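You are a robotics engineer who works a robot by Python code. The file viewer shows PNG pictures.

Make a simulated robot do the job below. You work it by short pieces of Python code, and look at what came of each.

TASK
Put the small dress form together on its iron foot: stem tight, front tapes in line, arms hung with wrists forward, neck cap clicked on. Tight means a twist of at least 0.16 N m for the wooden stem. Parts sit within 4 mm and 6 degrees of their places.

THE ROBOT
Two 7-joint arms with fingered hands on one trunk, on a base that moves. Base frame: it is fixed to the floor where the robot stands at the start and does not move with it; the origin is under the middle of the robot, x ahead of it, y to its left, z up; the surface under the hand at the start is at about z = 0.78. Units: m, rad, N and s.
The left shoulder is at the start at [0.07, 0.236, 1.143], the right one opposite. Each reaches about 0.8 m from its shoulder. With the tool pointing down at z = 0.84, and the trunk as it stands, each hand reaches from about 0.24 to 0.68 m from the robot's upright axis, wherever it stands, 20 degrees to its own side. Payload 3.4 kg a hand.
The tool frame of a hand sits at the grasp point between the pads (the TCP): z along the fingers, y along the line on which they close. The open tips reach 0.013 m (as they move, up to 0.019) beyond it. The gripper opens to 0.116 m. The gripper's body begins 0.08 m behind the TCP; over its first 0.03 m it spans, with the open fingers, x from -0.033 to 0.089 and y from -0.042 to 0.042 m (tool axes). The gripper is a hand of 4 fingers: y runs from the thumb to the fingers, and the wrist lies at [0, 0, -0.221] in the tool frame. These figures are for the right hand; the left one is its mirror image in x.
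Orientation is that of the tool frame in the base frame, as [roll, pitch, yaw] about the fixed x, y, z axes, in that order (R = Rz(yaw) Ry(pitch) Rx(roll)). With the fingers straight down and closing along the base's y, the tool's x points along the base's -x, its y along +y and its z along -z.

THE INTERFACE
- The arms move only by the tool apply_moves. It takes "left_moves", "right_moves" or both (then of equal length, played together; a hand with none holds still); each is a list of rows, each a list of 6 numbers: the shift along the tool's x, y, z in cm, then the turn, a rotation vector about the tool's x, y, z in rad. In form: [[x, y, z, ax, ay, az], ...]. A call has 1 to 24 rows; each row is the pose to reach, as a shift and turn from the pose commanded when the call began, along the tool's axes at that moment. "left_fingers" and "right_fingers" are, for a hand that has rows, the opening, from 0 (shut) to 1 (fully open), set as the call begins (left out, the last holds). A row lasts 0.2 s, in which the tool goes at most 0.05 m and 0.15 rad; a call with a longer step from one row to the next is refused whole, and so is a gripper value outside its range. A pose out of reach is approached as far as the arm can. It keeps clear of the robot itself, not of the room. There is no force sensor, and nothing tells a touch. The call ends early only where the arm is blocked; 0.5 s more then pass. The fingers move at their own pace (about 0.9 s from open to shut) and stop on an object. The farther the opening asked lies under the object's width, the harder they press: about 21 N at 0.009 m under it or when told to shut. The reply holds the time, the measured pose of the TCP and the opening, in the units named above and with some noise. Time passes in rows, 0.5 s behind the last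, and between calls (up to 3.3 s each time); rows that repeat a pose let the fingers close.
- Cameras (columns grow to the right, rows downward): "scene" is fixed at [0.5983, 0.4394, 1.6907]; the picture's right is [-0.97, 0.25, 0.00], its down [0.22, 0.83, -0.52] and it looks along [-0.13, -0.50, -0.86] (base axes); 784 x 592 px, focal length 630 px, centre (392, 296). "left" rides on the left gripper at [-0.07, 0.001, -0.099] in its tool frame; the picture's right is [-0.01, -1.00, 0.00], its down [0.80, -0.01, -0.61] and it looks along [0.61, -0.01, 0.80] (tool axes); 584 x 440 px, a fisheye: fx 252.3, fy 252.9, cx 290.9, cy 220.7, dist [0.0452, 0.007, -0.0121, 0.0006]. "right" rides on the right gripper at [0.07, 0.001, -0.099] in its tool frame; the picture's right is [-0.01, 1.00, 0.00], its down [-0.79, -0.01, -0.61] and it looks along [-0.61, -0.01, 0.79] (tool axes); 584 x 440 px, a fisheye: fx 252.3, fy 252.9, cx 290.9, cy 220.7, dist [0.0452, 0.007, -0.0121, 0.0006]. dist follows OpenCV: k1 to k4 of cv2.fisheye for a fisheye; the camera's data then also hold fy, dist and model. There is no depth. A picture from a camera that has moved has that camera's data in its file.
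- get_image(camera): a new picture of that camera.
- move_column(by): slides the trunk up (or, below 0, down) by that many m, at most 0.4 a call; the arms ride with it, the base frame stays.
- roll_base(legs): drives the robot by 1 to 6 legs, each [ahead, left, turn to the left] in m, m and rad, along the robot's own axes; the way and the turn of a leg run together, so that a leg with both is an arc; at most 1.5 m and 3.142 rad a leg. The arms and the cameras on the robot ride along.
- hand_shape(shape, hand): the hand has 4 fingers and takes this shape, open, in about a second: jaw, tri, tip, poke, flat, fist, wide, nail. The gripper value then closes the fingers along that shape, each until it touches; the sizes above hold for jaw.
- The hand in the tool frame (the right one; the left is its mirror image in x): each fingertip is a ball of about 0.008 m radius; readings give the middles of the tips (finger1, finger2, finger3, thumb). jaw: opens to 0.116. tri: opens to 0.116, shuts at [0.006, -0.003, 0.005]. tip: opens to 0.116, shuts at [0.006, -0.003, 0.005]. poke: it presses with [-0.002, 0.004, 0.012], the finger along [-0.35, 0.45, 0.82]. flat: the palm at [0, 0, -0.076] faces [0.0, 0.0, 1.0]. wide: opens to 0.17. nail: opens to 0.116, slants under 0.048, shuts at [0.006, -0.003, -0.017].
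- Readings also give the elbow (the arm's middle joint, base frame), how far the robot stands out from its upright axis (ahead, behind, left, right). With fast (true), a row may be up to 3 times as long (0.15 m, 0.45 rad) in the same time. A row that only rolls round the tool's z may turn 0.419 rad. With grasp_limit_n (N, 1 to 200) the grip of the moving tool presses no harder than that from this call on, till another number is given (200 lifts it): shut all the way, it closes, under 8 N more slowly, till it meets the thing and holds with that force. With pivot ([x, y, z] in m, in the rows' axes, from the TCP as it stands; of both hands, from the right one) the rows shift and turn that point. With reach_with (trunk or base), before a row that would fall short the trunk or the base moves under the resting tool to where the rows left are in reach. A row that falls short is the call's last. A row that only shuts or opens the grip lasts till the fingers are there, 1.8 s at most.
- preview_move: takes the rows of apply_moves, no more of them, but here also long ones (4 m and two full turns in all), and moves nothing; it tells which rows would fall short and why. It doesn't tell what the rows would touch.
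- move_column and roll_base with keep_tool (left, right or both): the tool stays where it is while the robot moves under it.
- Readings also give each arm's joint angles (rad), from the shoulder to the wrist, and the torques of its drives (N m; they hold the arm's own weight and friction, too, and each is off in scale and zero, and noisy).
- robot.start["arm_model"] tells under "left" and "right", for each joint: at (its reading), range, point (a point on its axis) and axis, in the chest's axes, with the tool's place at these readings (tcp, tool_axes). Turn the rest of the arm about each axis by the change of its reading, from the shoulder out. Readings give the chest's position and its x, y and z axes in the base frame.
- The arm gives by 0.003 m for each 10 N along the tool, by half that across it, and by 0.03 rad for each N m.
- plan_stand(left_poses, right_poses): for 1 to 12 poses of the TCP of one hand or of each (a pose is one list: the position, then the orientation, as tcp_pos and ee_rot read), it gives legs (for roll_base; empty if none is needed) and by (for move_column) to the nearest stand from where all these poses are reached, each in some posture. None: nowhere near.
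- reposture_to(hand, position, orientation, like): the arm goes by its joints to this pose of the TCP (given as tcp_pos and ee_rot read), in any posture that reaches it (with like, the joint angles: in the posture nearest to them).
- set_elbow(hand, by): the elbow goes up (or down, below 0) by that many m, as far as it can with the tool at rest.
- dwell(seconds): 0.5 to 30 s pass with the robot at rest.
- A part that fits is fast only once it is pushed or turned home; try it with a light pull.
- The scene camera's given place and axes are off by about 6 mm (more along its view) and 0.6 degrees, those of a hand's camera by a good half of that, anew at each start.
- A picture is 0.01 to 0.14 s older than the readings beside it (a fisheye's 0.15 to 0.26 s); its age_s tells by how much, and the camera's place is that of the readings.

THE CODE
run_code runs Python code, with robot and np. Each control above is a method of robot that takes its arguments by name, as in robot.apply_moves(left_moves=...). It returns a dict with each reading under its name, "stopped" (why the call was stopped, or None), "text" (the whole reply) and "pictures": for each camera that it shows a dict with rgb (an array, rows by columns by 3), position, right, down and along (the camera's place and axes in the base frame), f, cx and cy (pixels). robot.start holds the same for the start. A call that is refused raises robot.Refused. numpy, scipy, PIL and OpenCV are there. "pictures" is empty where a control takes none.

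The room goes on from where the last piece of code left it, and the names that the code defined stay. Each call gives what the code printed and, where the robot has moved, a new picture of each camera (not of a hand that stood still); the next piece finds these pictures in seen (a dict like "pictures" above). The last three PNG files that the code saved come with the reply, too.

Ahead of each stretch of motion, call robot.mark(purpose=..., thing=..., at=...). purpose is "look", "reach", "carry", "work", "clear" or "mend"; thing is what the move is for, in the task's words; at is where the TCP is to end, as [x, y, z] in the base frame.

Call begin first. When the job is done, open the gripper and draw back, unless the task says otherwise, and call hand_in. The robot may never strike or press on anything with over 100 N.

Request:
begin()

```text
The code runs in /workdir/runs/start0.
t: 0.0
left_tcp_pos: [0.497, 0.207, 1.0918]
left_ee_rot: [3.141, -0.002, 3.141]
left_width: 0.1154
left_shape: jaw
left_fingertips: [[-0.0189, 0.066, 0.0051], [0.019, 0.0658, 0.0047], [0.0193, -0.0659, 0.0051], [-0.019, -0.0659, 0.0049]]
left_joint angles: [1.702, 0.71, -1.216, 1.522, -1.485, 2.012, -0.721]
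left_joint torques: [11.92, -0.03, 4.77, -0.31, -0.06, 0.03, -0.07]
left_elbow: [0.2926, 0.3935, 1.184]
right_tcp_pos: [0.4897, -0.2229, 1.0124]
right_ee_rot: [-3.141, 0.0, -3.14]
right_width: 0.1158
right_shape: jaw
right_fingertips: [[0.0187, 0.0658, 0.0048], [-0.0193, 0.0658, 0.0052], [-0.019, -0.0662, 0.0055], [0.0192, -0.0669, 0.005]]
right_joint angles: [1.339, 0.768, -0.977, 1.686, -1.702, 2.011, 2.409]
right_joint torques: [11.63, 1.19, 6.17, 1.03, 0.15, -0.17, -0.01]
right_elbow: [0.2811, -0.4094, 1.111]
trunk travel left (down, up): [-0.65, 0.29]
robot x, y, heading: [-0.0008, 0.0014, 0.003]
stands out: [0.593, 0.263, 0.468, 0.486]
chest position: [0.004, 0.0005, 1.1433]
chest axes: [[1.0, 0.0, -0.0031], [0.0, 1.0, 0.0001], [0.0031, -0.0001, 1.0]]
at 0 s; pictures: scene, right, left
```

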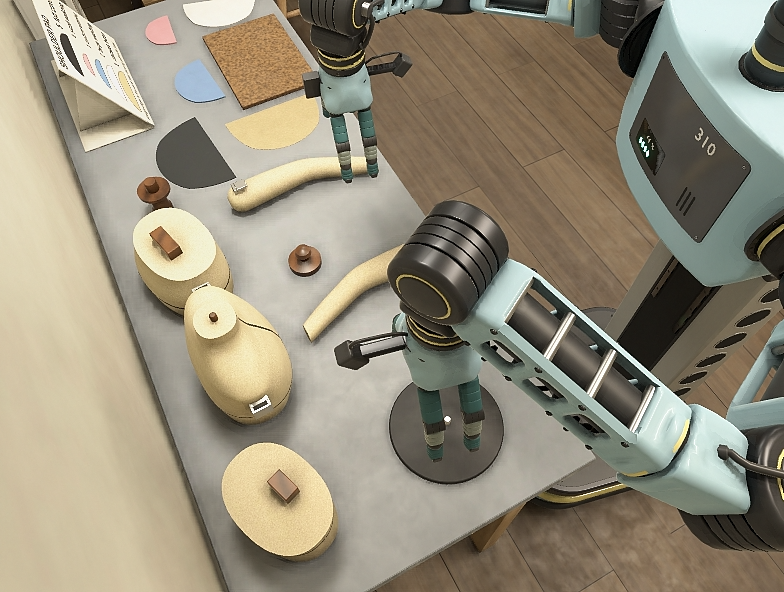

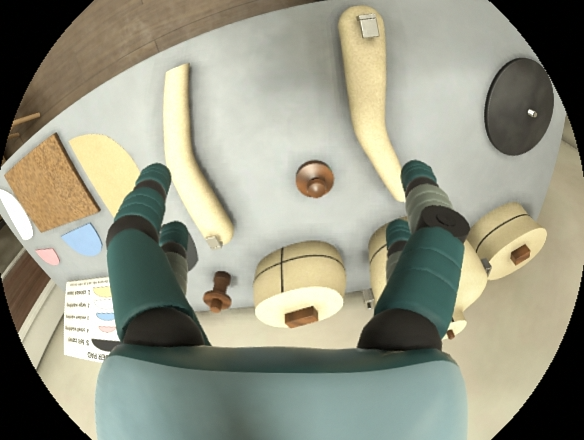

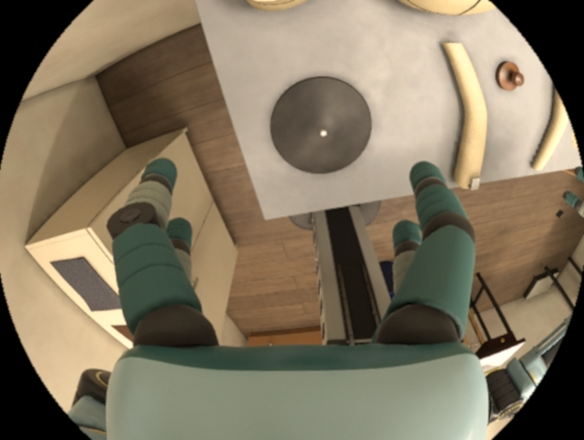

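```python
from PIL import Image
import cv2, json
S=robot.start
print(S.keys())
for k,v in S['pictures'].items():
    print(k,{kk:vv for kk,vv in v.items() if kk!='rgb'})
print(S['arm_model'])
def save(img,name,box=None,sc=3):
    im=Image.fromarray(np.asarray(img).astype(np.uint8))
    if box: im=im.crop(box)
    im=im.resize((int(im.width*sc),int(im.height*sc)),Image.LANCZOS)
    im.save(name)
P0=S['pictures']
save(P0['scene']['rgb'],'a.png',(100,140,420,380),4)
save(P0['scene']['rgb'],'b.png',(160,270,520,592),4)
save(P0['right']['rgb'],'c.png',(0,0,584,380),2.5)
```

```text
dict_keys(['stopped', 'text', 't', 'left_tcp_pos', 'left_ee_rot', 'left_width', 'left_shape', 'left_fingertips', 'left_joint angles', 'left_joint torques', 'left_elbow', 'right_tcp_pos', 'right_ee_rot', 'right_width', 'right_shape', 'right_fingertips', 'right_joint angles', 'right_joint torques', 'right_elbow', 'trunk travel left (down, up)', 'robot x, y, heading', 'stands out', 'chest position', 'chest axes', 'pictures', 'arm_model'])
scene {'position': array([0.5983, 0.4394, 1.6907]), 'right': array([-0.9678,  0.2517,  0.    ]), 'down': array([ 0.2158,  0.8296, -0.515 ]), 'along': array([-0.1296, -0.4984, -0.8572]), 'f': 630.4, 'cx': 392.0, 'cy': 296.0, 'age_s': 0.076}
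right {'position': array([ 0.4205, -0.2231,  1.111 ]), 'right': array([9.3e-03, 1.0e+00, 6.0e-04]), 'down': array([ 0.7956, -0.0078,  0.6058]), 'along': array([ 0.6058, -0.0052, -0.7956]), 'f': 252.3, 'cx': 290.9, 'cy': 220.7, 'fy': 252.9, 'dist': array([ 0.0452,  0.007 , -0.0121,  0.0006]), 'model': 'fisheye', 'age_s': 0.229}
left {'position': array([0.5672, 0.2087, 1.1916]), 'right': array([ 8.e-03, -1.e+00,  2.e-04]), 'down': array([-0.7944, -0.0063,  0.6074]), 'along': array([-0.6074, -0.005 , -0.7944]), 'f': 252.3, 'cx': 290.9, 'cy': 220.7, 'fy': 252.9, 'dist': array([ 0.0452,  0.007 , -0.0121,  0.0006]), 'model': 'fisheye', 'age_s': 0.179}
{'left': {'at': [1.70222, 0.71017, -1.21719, 1.52245, -1.48493, 2.01149, -0.72134], 'range': [[-1.15192, 2.96706], [-0.40143, 2.56563], [-2.56563, 2.56563], [0.03491, 2.51327], [-2.86234, 2.86234], [-2.00713, 2.00713], [-3.00197, 3.00197]], 'point': [[0.0664, 0.1693, 0.0003], [0.0664, 0.2362, 0.0003], [0.1281, 0.2897, 0.0086], [0.288, 0.3941, 0.0403], [0.3665, 0.3478, 0.0843], [0.4894, 0.2077, 0.173], [0.4897, 0.2077, 0.118]], 'axis': [[0.0, -1.0, 0.0001], [-0.1342, 0.0001, 0.991], [-0.7514, -0.652, -0.1017], [0.3496, -0.2626, -0.8993], [-0.5953, 0.679, -0.4297], [0.7508, 0.6605, 0.0037], [-0.005, 0.0001, 1.0]], 'slides': [False, False, False, False, False, False, False], 'tcp': [0.4905, 0.2077, -0.0484], 'tool_axes': [[-1.0, -0.0003, -0.005], [-0.0002, 1.0, -0.0001], [0.005, -0.0001, -1.0]]}, 'right': {'at': [1.33902, 0.76794, -0.97791, 1.68529, -1.70239, 2.01132, 2.40855], 'range': [[-1.15192, 2.96706], [-0.40143, 2.56563], [-2.56563, 2.56563], [0.03491, 2.51327], [-2.86234, 2.86234], [-2.00713, 2.00713], [-3.00197, 3.00197]], 'point': [[0.0664, -0.1691, 0.0003], [0.0664, -0.236, 0.0003], [0.1239, -0.293, -0.0131], [0.2777, -0.4089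, -0.0324], [0.3585, -0.3615, 0.006], [0.4831, -0.2228, 0.0946], [0.4833, -0.2228, 0.0396]], 'axis': [[0.0, -1.0, 0.0001], [-0.2267, -0.0001, -0.974], [0.7006, -0.6947, -0.163], [-0.19, -0.4019, 0.8958], [0.6033, 0.672, 0.4295], [-0.7429, 0.6694, -0.0039], [0.0051, -0.0001, -1.0]], 'slides': [False, False, False, False, False, False, False], 'tcp': [0.4842, -0.2228, -0.1268], 'tool_axes': [[-1.0, 0.0004, -0.0051], [0.0004, 1.0, -0.0001], [0.0051, -0.0001, -1.0]]}}
at 0 s; pictures: a.png, b.png, c.png
```

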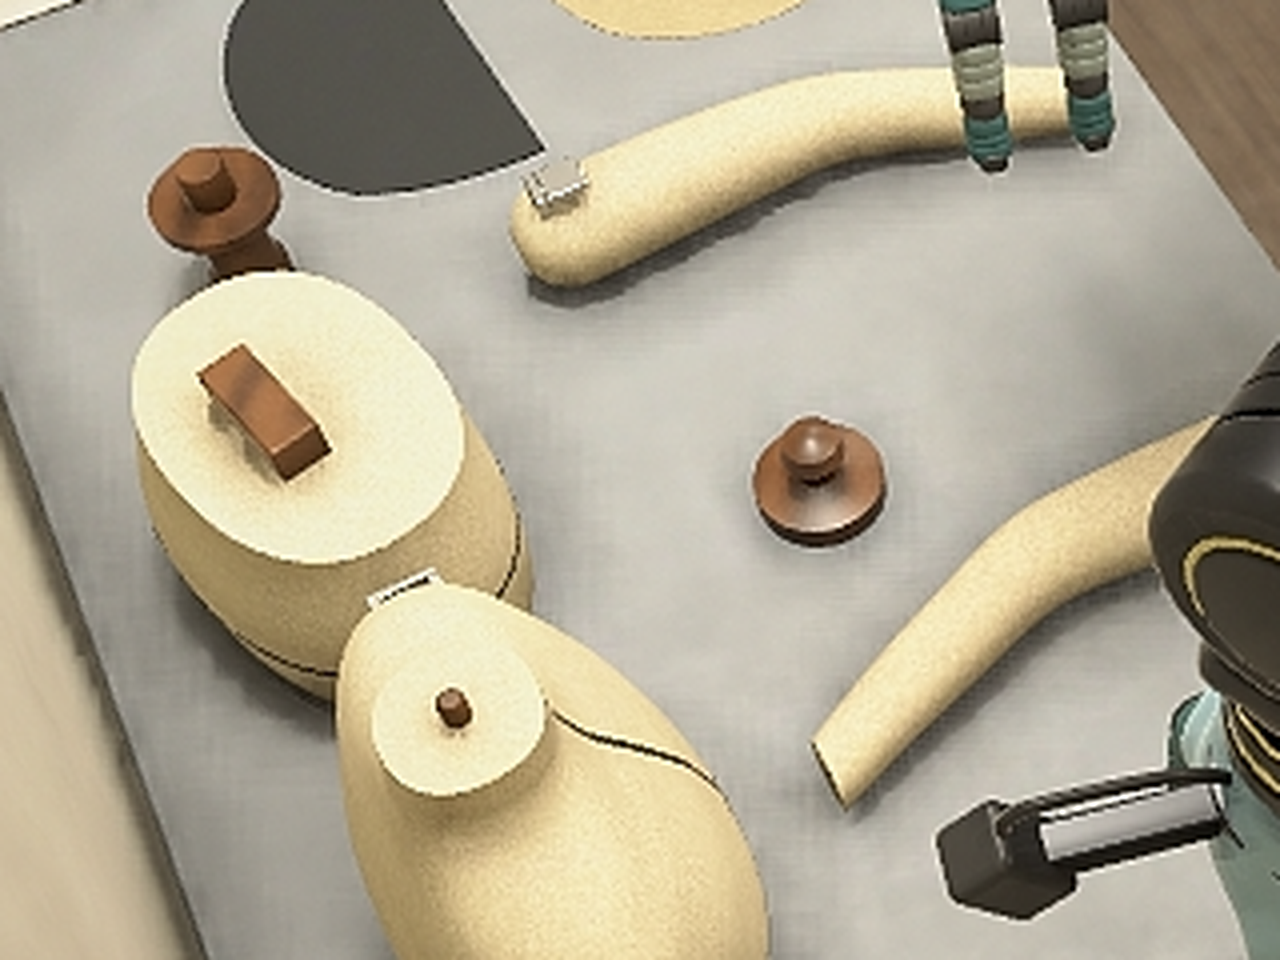

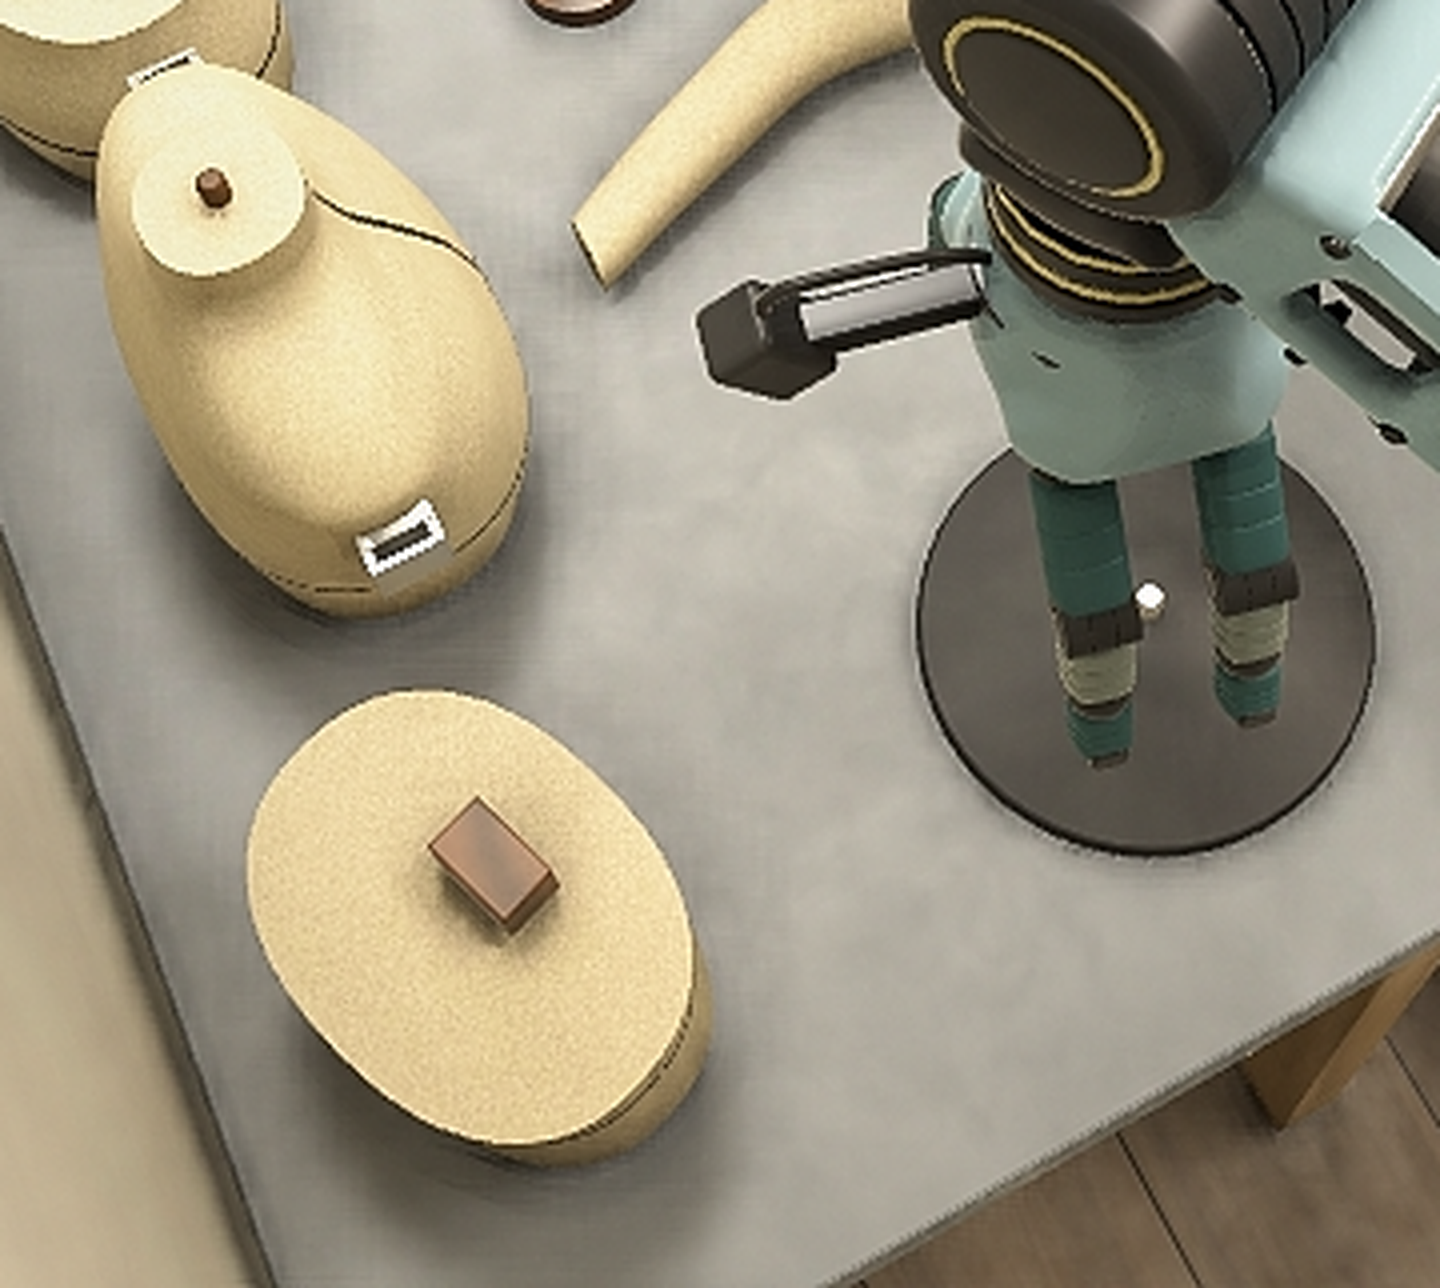

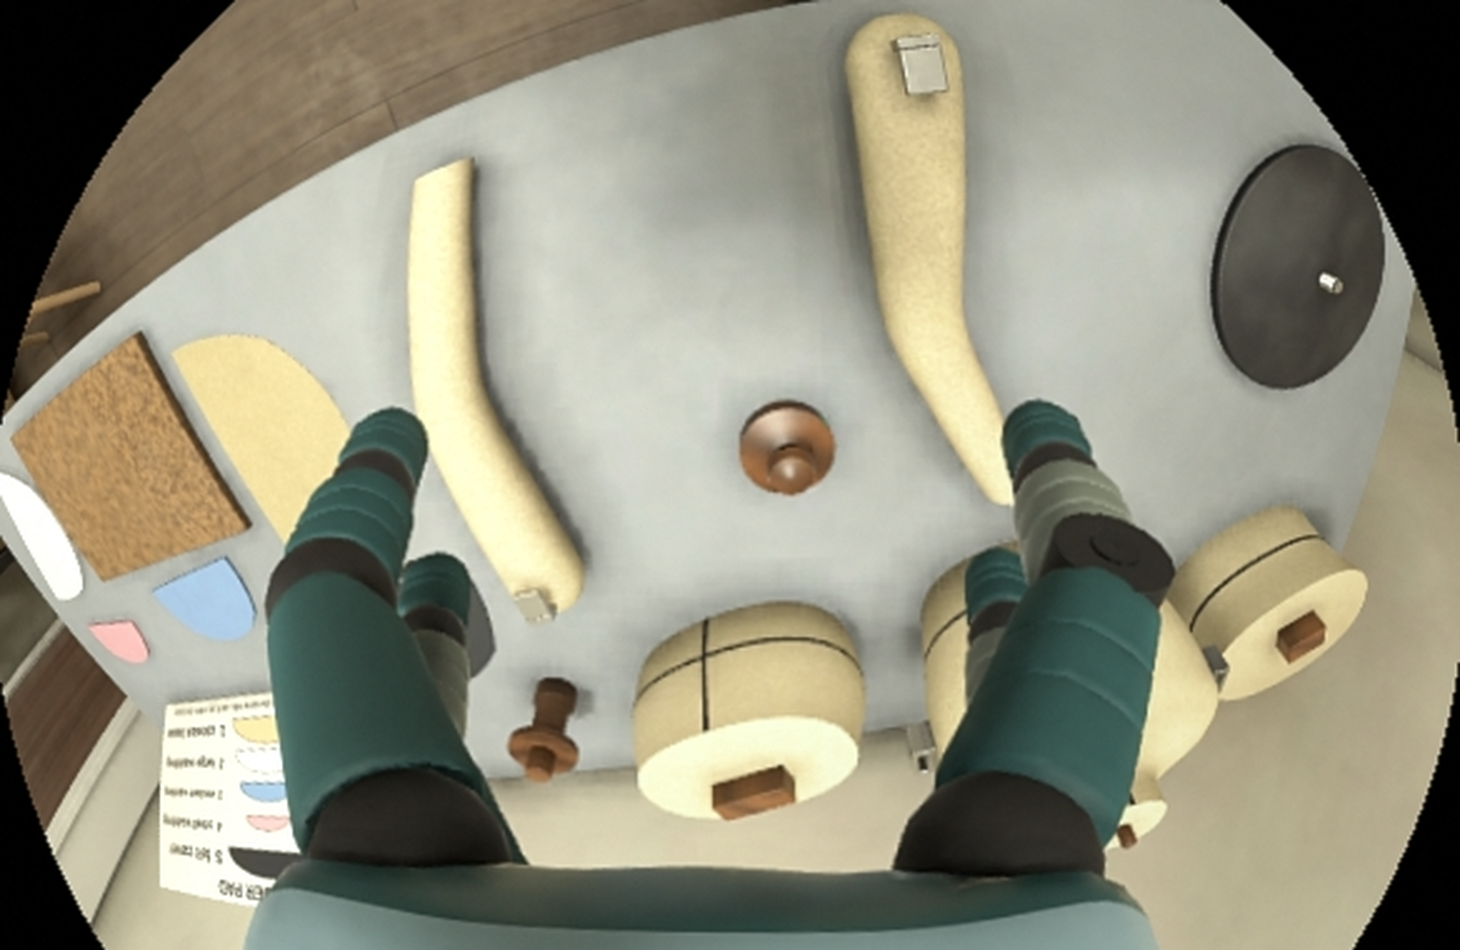

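```python
from scipy.spatial.transform import Rotation as Rot
from scipy.optimize import least_squares
np.set_printoptions(precision=4,suppress=True,linewidth=160)
def camR(c): return np.array([c['right'],c['down'],c['along']],float)
def proj(c,P):
    P=np.atleast_2d(np.asarray(P,float)); q=(P-np.array(c['position']))@camR(c).T
    if c.get('model')=='fisheye':
        r=np.hypot(q[:,0],q[:,1])+1e-12; th=np.arctan2(r,q[:,2]); k=c['dist']
        td=th*(1+k[0]*th**2+k[1]*th**4+k[2]*th**6+k[3]*th**8)
        return np.c_[c['cx']+c['f']*td*q[:,0]/r, c['cy']+c['fy']*td*q[:,1]/r]
    return np.c_[c['cx']+c['f']*q[:,0]/q[:,2], c['cy']+c['f']*q[:,1]/q[:,2]]
def ray(c,uv):
    u,v=uv
    if c.get('model')=='fisheye':
        x=(u-c['cx'])/c['f']; y=(v-c['cy'])/c['fy']; td=np.hypot(x,y)+1e-12; k=c['dist']; th=td
        for _ in range(20):
            f=th*(1+k[0]*th**2+k[1]*th**4+k[2]*th**6+k[3]*th**8)-td
            d=1+3*k[0]*th**2+5*k[1]*th**4+7*k[2]*th**6+9*k[3]*th**8
            th-=f/d
        q=np.array([np.sin(th)*x/td,np.sin(th)*y/td,np.cos(th)])
    else:
        q=np.array([(u-c['cx'])/c['f'],(v-c['cy'])/c['f'],1.]); q/=np.linalg.norm(q)
    d=camR(c).T@q
    return np.array(c['position'],float),d/np.linalg.norm(d)
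def onz(c,uv,z):
    o,d=ray(c,uv); return o+d*(z-o[2])/d[2]
def tri(*obs):
    A=np.zeros((3,3));b=np.zeros(3);R=[]
    for c,uv in obs:
        o,d=ray(c,uv);M=np.eye(3)-np.outer(d,d);A+=M;b+=M@o;R.append((o,M))
    p=np.linalg.solve(A,b)
    return p,np.array([np.linalg.norm(M@(p-o)) for o,M in R])
def grab(cam,n=6):
    ims=[];cs=[]
    for i in range(n):
        r=robot.get_image(camera=cam); c=r['pictures'][cam]; ims.append(c['rgb'].astype(float)); cs.append(c)
    c=dict(cs[-1]); c['rgb']=np.mean(ims,0)
    for k in ['position','right','down','along']: c[k]=np.mean([x[k] for x in cs],0)
    return c
from PIL import ImageDraw
def view(c,name,box=None,sc=3,pts=None,lines=None,grid=True,gamma=1.0,step=None):
    a=np.clip(np.asarray(c['rgb'],float),0,255)
    if gamma!=1: a=255*(a/255)**gamma
    im=Image.fromarray(a.round().astype(np.uint8))
    if box is None: box=(0,0,im.width,im.height)
    im=im.crop(box); im=im.resize((int(im.width*sc),int(im.height*sc)),Image.BICUBIC)
    d=ImageDraw.Draw(im)
    T=lambda p:((p[0]-box[0]+.5)*sc,(p[1]-box[1]+.5)*sc)
    if grid:
        st=step or (10 if sc>=5 else 20 if sc>=2.5 else 50)
        for u in range((box[0]//st+1)*st,box[2],st):
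            x=T((u,0))[0]; d.line([(x,0),(x,8)],fill=(255,0,0)); d.text((x+2,8),str(u),fill=(255,0,0))
            for v in range((box[1]//st+1)*st,box[3],st):
                y=T((0,v))[1]; d.point([(x,y),(x+1,y),(x-1,y),(x,y+1),(x,y-1)],fill=(255,0,0))
        for v in range((box[1]//st+1)*st,box[3],st):
            y=T((0,v))[1]; d.line([(0,y),(8,y)],fill=(255,0,0)); d.text((10,y-5),str(v),fill=(255,0,0))
    if pts is not None:
        for p in pts:
            x,y=T(p); d.ellipse([x-2,y-2,x+2,y+2],outline=(0,255,0))
    if lines is not None:
        for L in lines:
            d.line([T(p) for p in L],fill=(0,160,255),width=1)
    im.save(name)
S0=grab('scene',8);R0=grab('right',8);L0=grab('left',8)
print(S0['position'],R0['position'],L0['position'])
view(S0,'a.png',(120,165,250,300),8)
view(R0,'b.png',(190,220,360,345),7)
view(L0,'c.png',(230,0,584,240),4)
```

```text
[0.5983 0.4394 1.6907] [ 0.4205 -0.2231  1.111 ] [0.5672 0.2087 1.1916]
at 0 s; pictures: a.png, b.png, c.png
```

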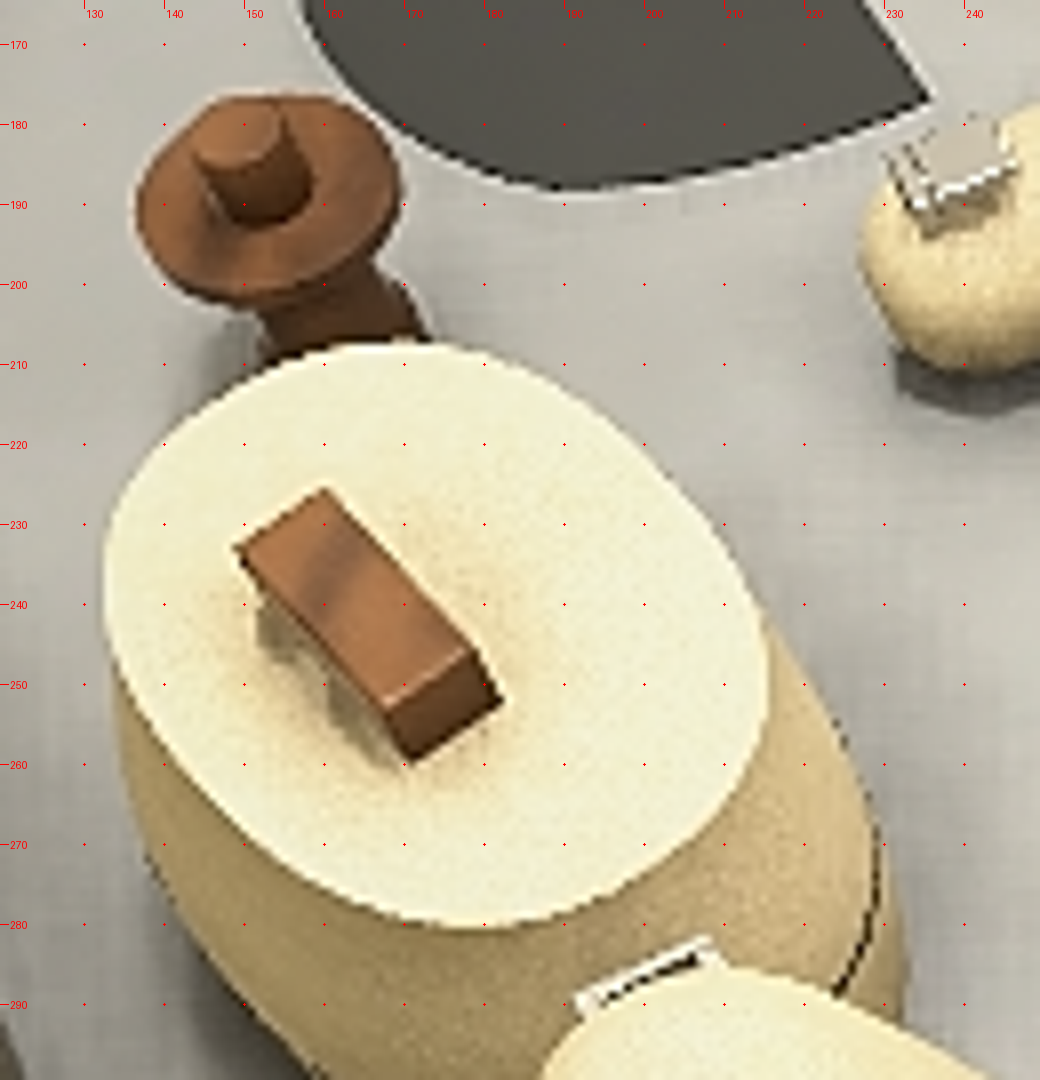

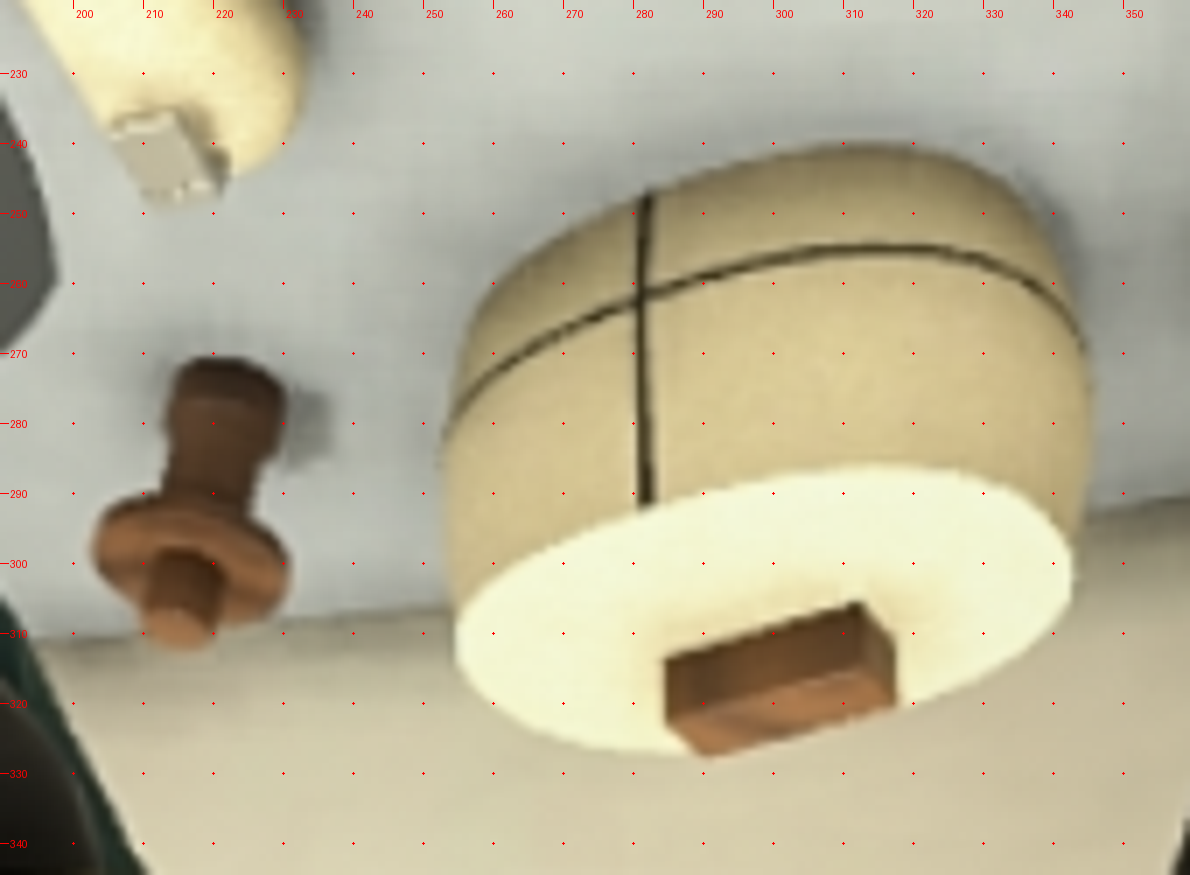

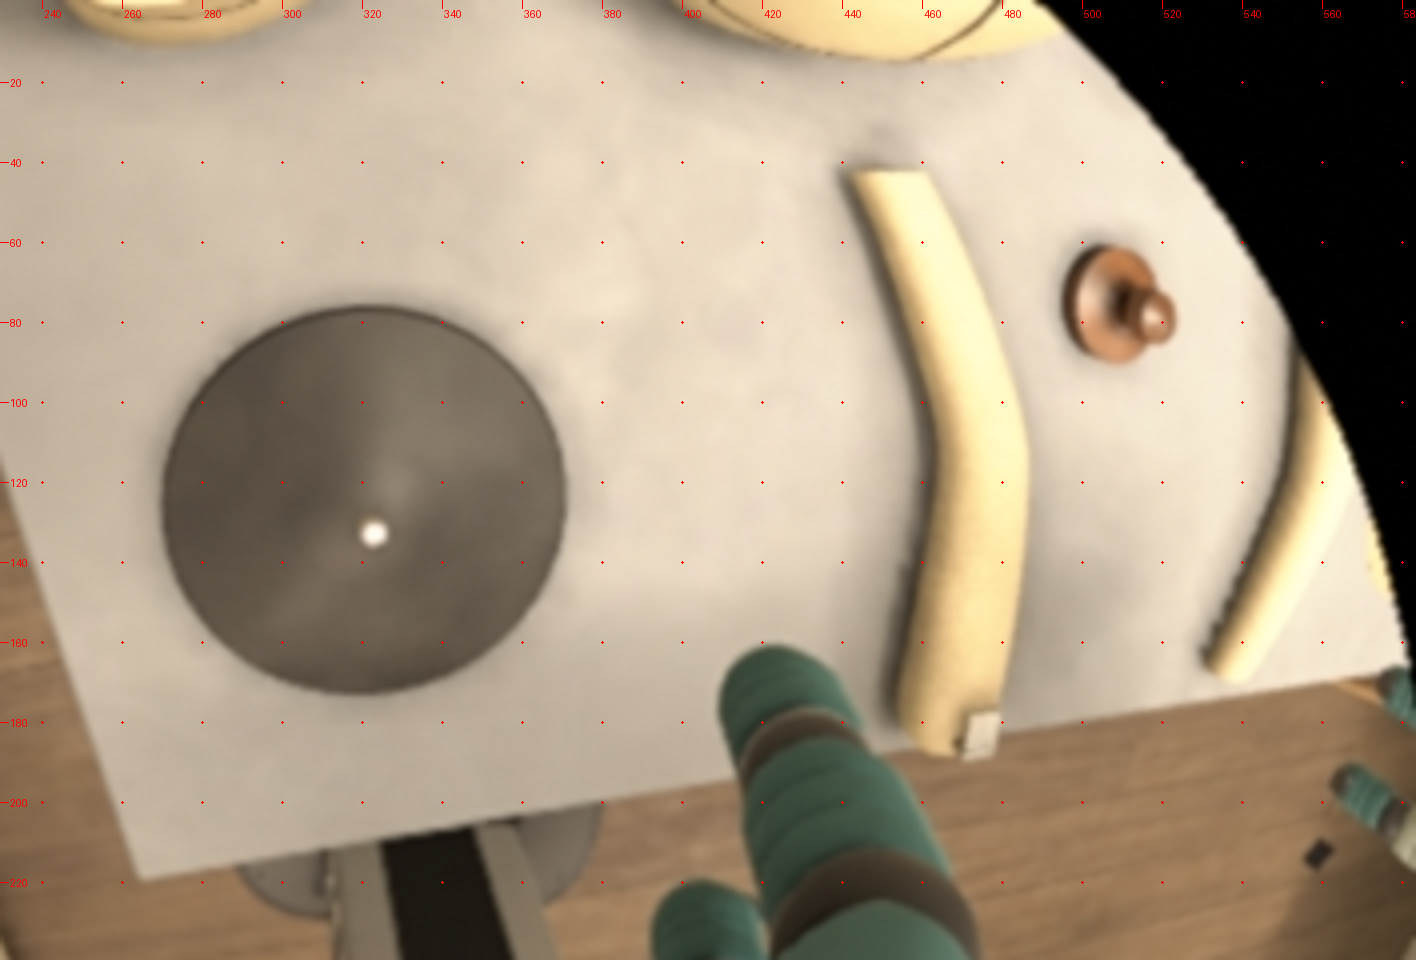

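```python
view(R0,'a.png',(350,170,560,350),6)
view(S0,'b.png',(170,270,310,435),7)
view(S0,'c.png',(210,430,350,570),7)
```

```text
at 0 s; pictures: a.png, b.png, c.png
```

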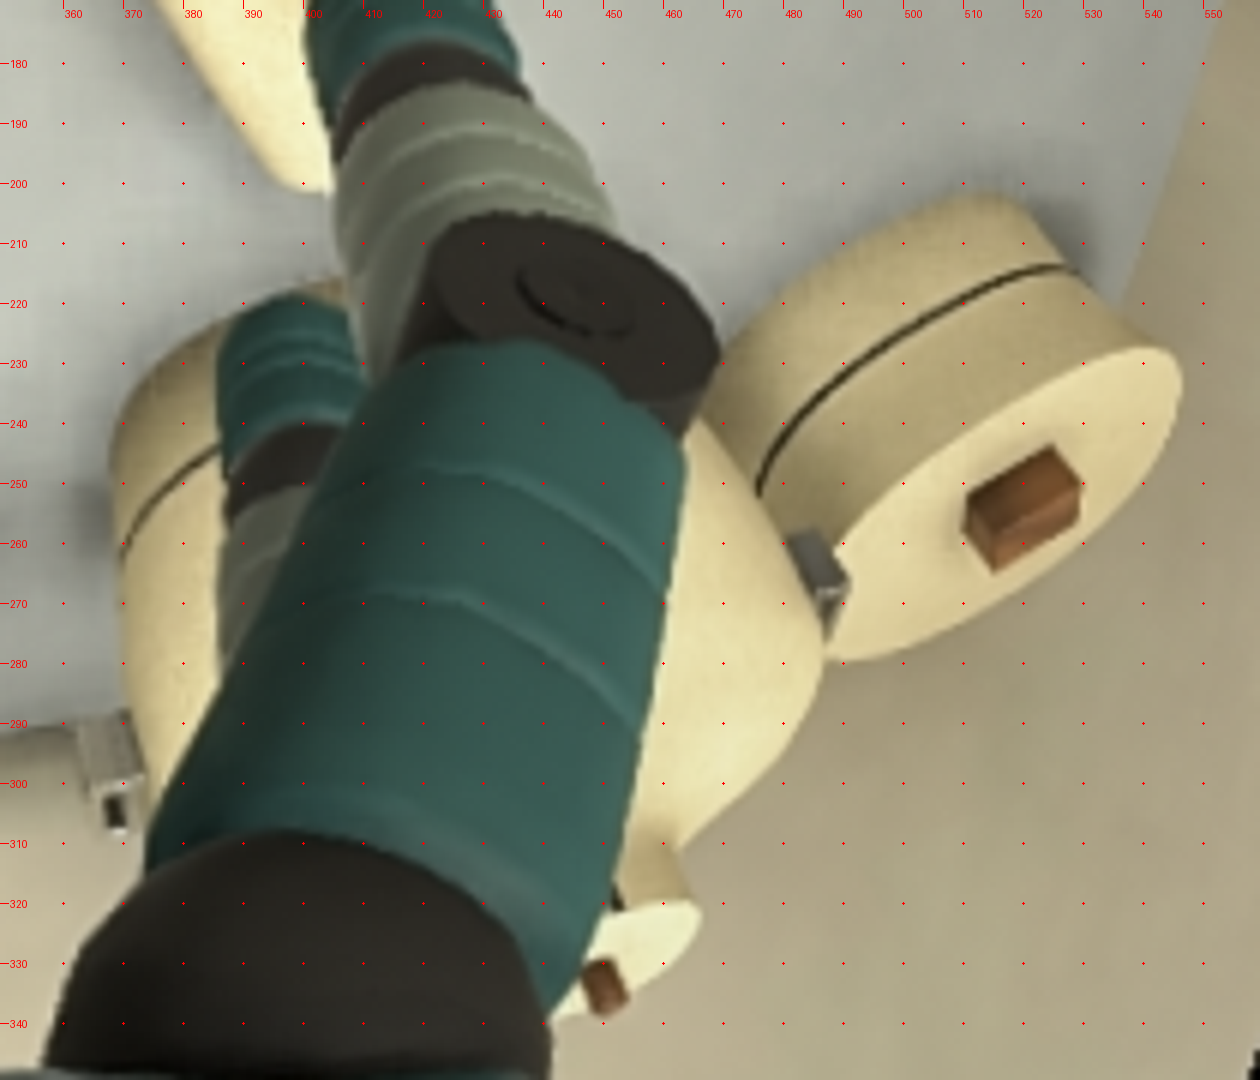

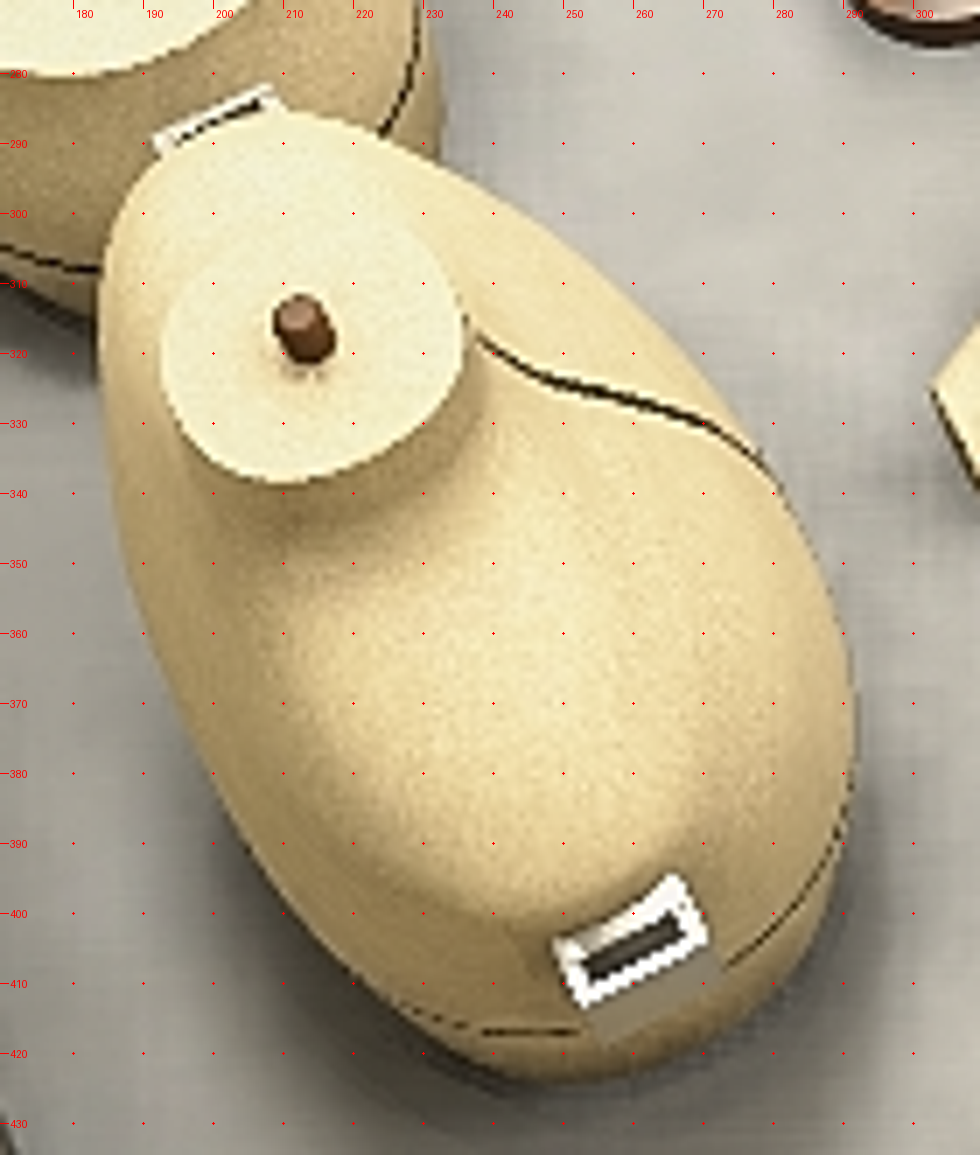

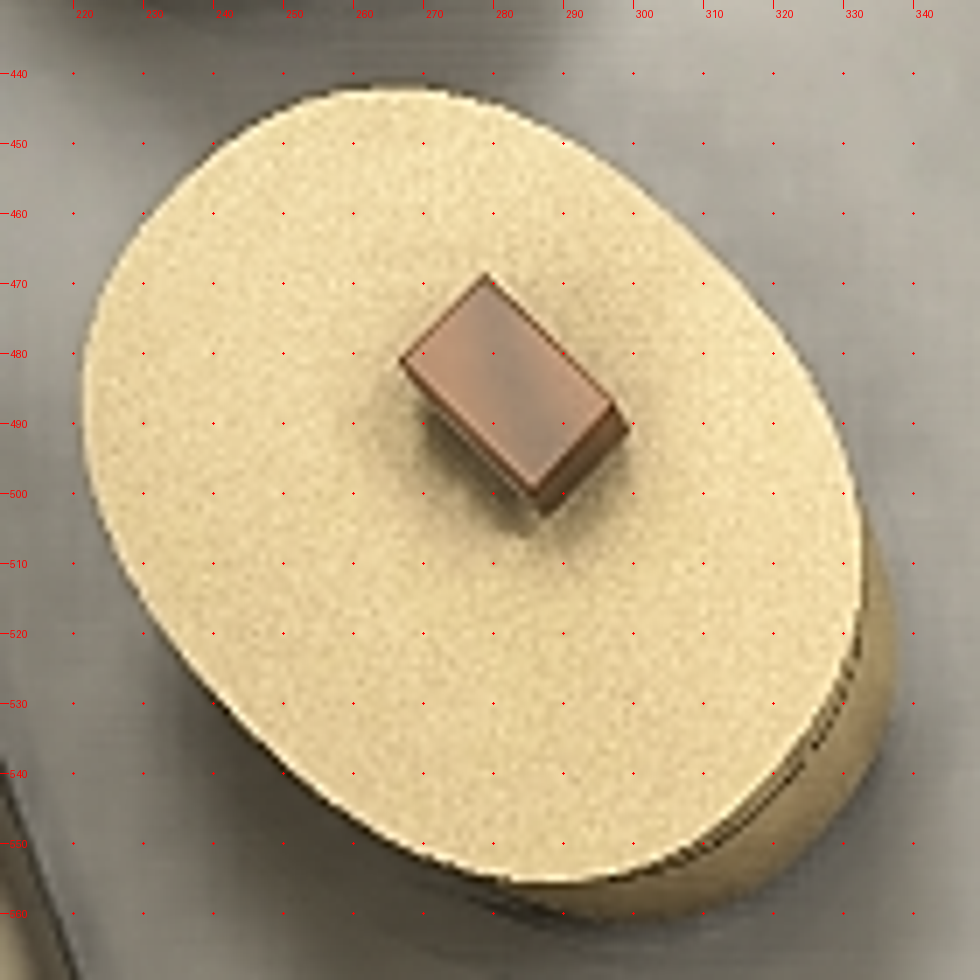

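```python
view(R0,'a.png',(280,0,570,220),5)
view(S0,'b.png',(215,140,415,350),6)
view(S0,'c.png',(375,370,515,495),7,gamma=0.7)
```

```text
at 0 s; pictures: a.png, b.png, c.png
```

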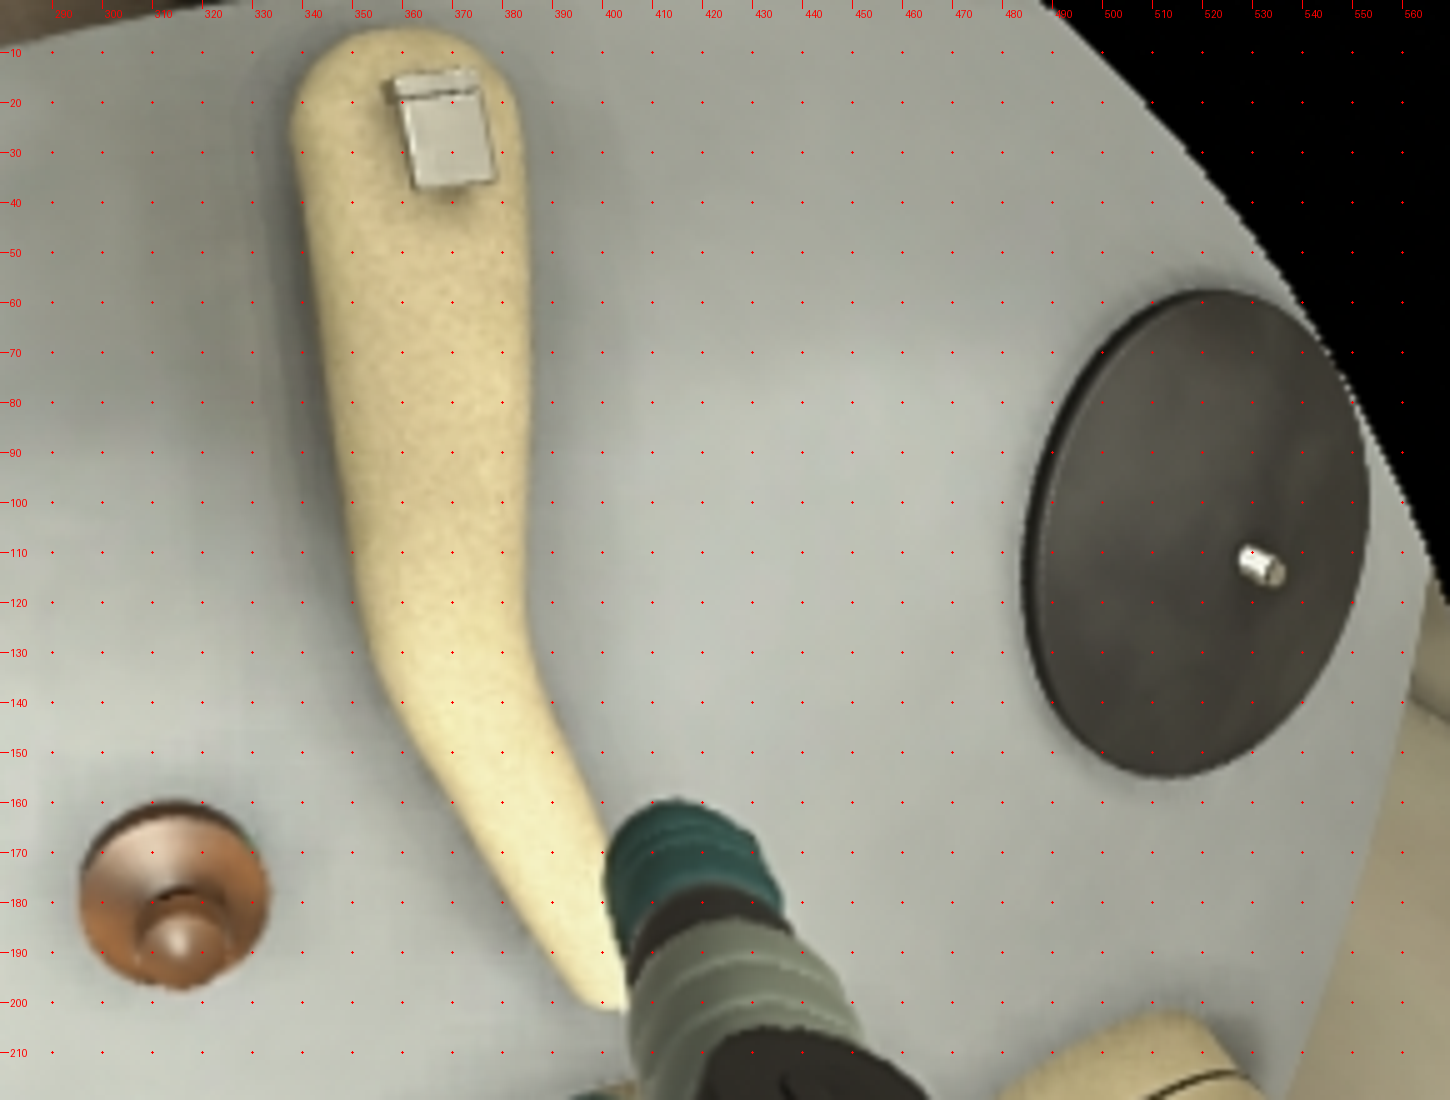

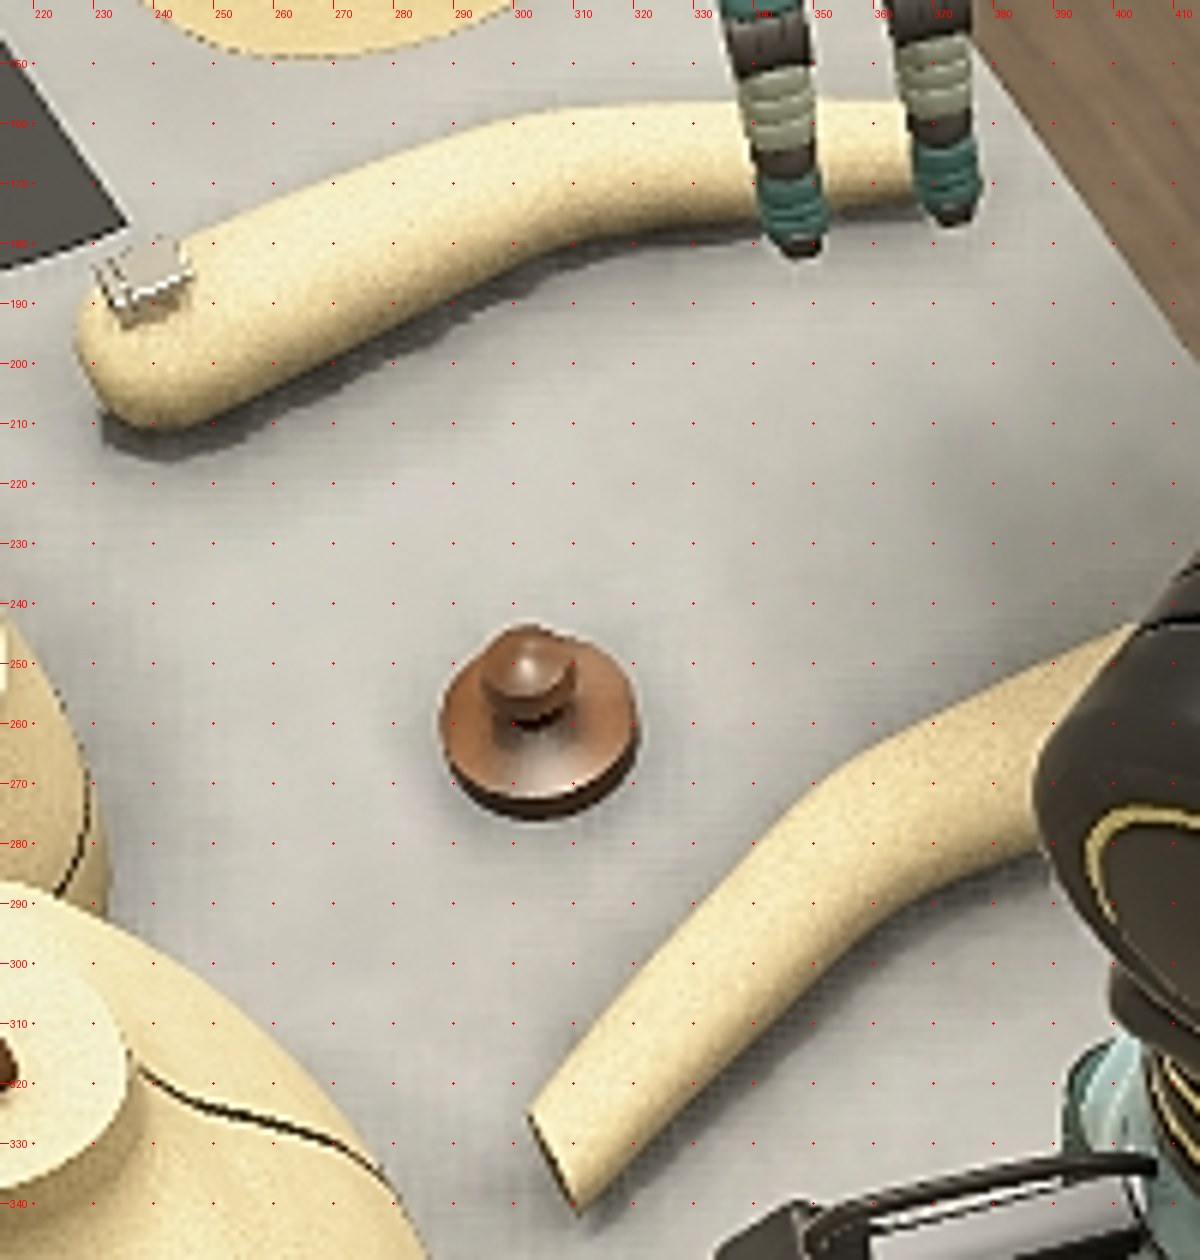

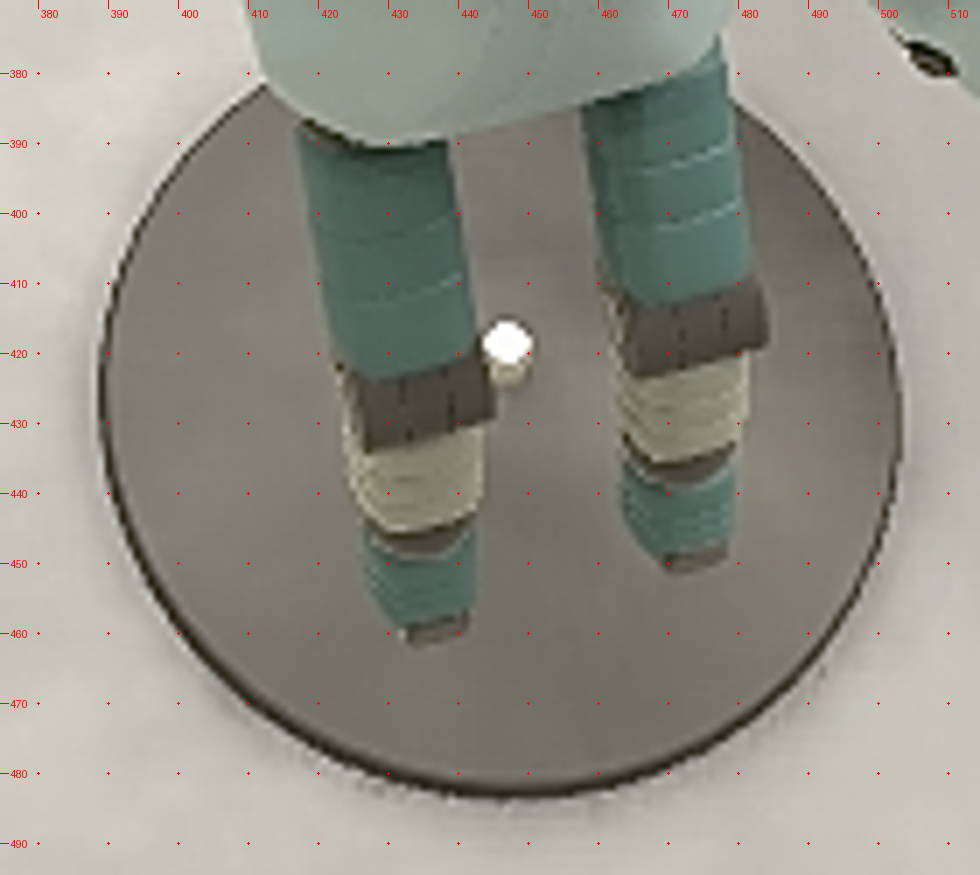

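```python
print('stud',tri((S0,(446.8,418.5)),(R0,(534.5,114.3)),(L0,(323,133))))
print('stud RL',tri((R0,(534.5,114.3)),(L0,(323,133))))
print('cap',tri((S0,(302.3,250)),(R0,(315.5,189)),(L0,(518,78.5))))
H=[tri((S0,a),(R0,b)) for a,b in [((160,225.5),(284.5,322.3)),((148.7,233),(290.5,327.7)),((167.5,253),(317.5,320.5)),((178.7,245.5),(312.5,315.3))]]
for h in H: print('hip tenon',h)
print('hip tenon base',tri((S0,(182.3,252)),(R0,(312.7,305.5))),tri((S0,(171,260)),(R0,(317.5,311))))
print('stem top',tri((S0,(149.5,181)),(R0,(215.3,309.3))))
print('collar',tri((S0,(152.5,188.5)),(R0,(216.7,300.5))))
print('neckpin',tri((S0,(211.7,314)),(R0,(451,337))))
print('hookB',tri((S0,(238.5,184.5)),(R0,(213.3,242))))
print('hookA',tri((L0,(474.8,183)),(R0,(368,25.5))))
print('sockR',tri((S0,(200.5,286.7)),(R0,(368.5,304.5))))
for nm,uv in [('tl',(264,219.5))]: print(onz(L0,uv,0.78))
view(R0,'a.png',(470,220,555,290),14)
view(R0,'b.png',(130,50,260,260),5)
view(S0,'c.png',(0,0,330,200),4)
```

```text
stud (array([0.4453, 0.1531, 0.8094]), array([0.0062, 0.0041, 0.0047]))
stud RL (array([0.4476, 0.1567, 0.8055]), array([0.002, 0.002]))
cap (array([ 0.5917, -0.1916,  0.8143]), array([0.0043, 0.001 , 0.004 ]))
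hip tenon (array([ 0.7987, -0.2384,  0.8954]), array([0.0019, 0.0019]))
hip tenon (array([ 0.8169, -0.2284,  0.8955]), array([0.0015, 0.0015]))
hip tenon (array([ 0.7916, -0.183 ,  0.8959]), array([0.0007, 0.0007]))
hip tenon (array([ 0.7736, -0.1924,  0.8966]), array([0.0008, 0.0008]))
hip tenon base (array([ 0.7727, -0.1916,  0.879 ]), array([0.0015, 0.0015])) (array([ 0.7915, -0.1821,  0.8777]), array([0.0011, 0.0011]))
stem top (array([ 0.8185, -0.3692,  0.8609]), array([0.0022, 0.0022]))
collar (array([ 0.82  , -0.371 ,  0.8398]), array([0.0023, 0.0023]))
neckpin (array([ 0.7228, -0.005 ,  0.9815]), array([0.0003, 0.0003]))
hookB (array([ 0.6728, -0.3457,  0.8352]), array([0.003, 0.003]))
hookA (array([ 0.385 , -0.1434,  0.8286]), array([0.0024, 0.0024]))
sockR (array([ 0.7477, -0.1069,  0.8981]), array([0.0014, 0.0014]))
[0.2552 0.2614 0.78  ]
at 0 s; pictures: a.png, b.png, c.png
```

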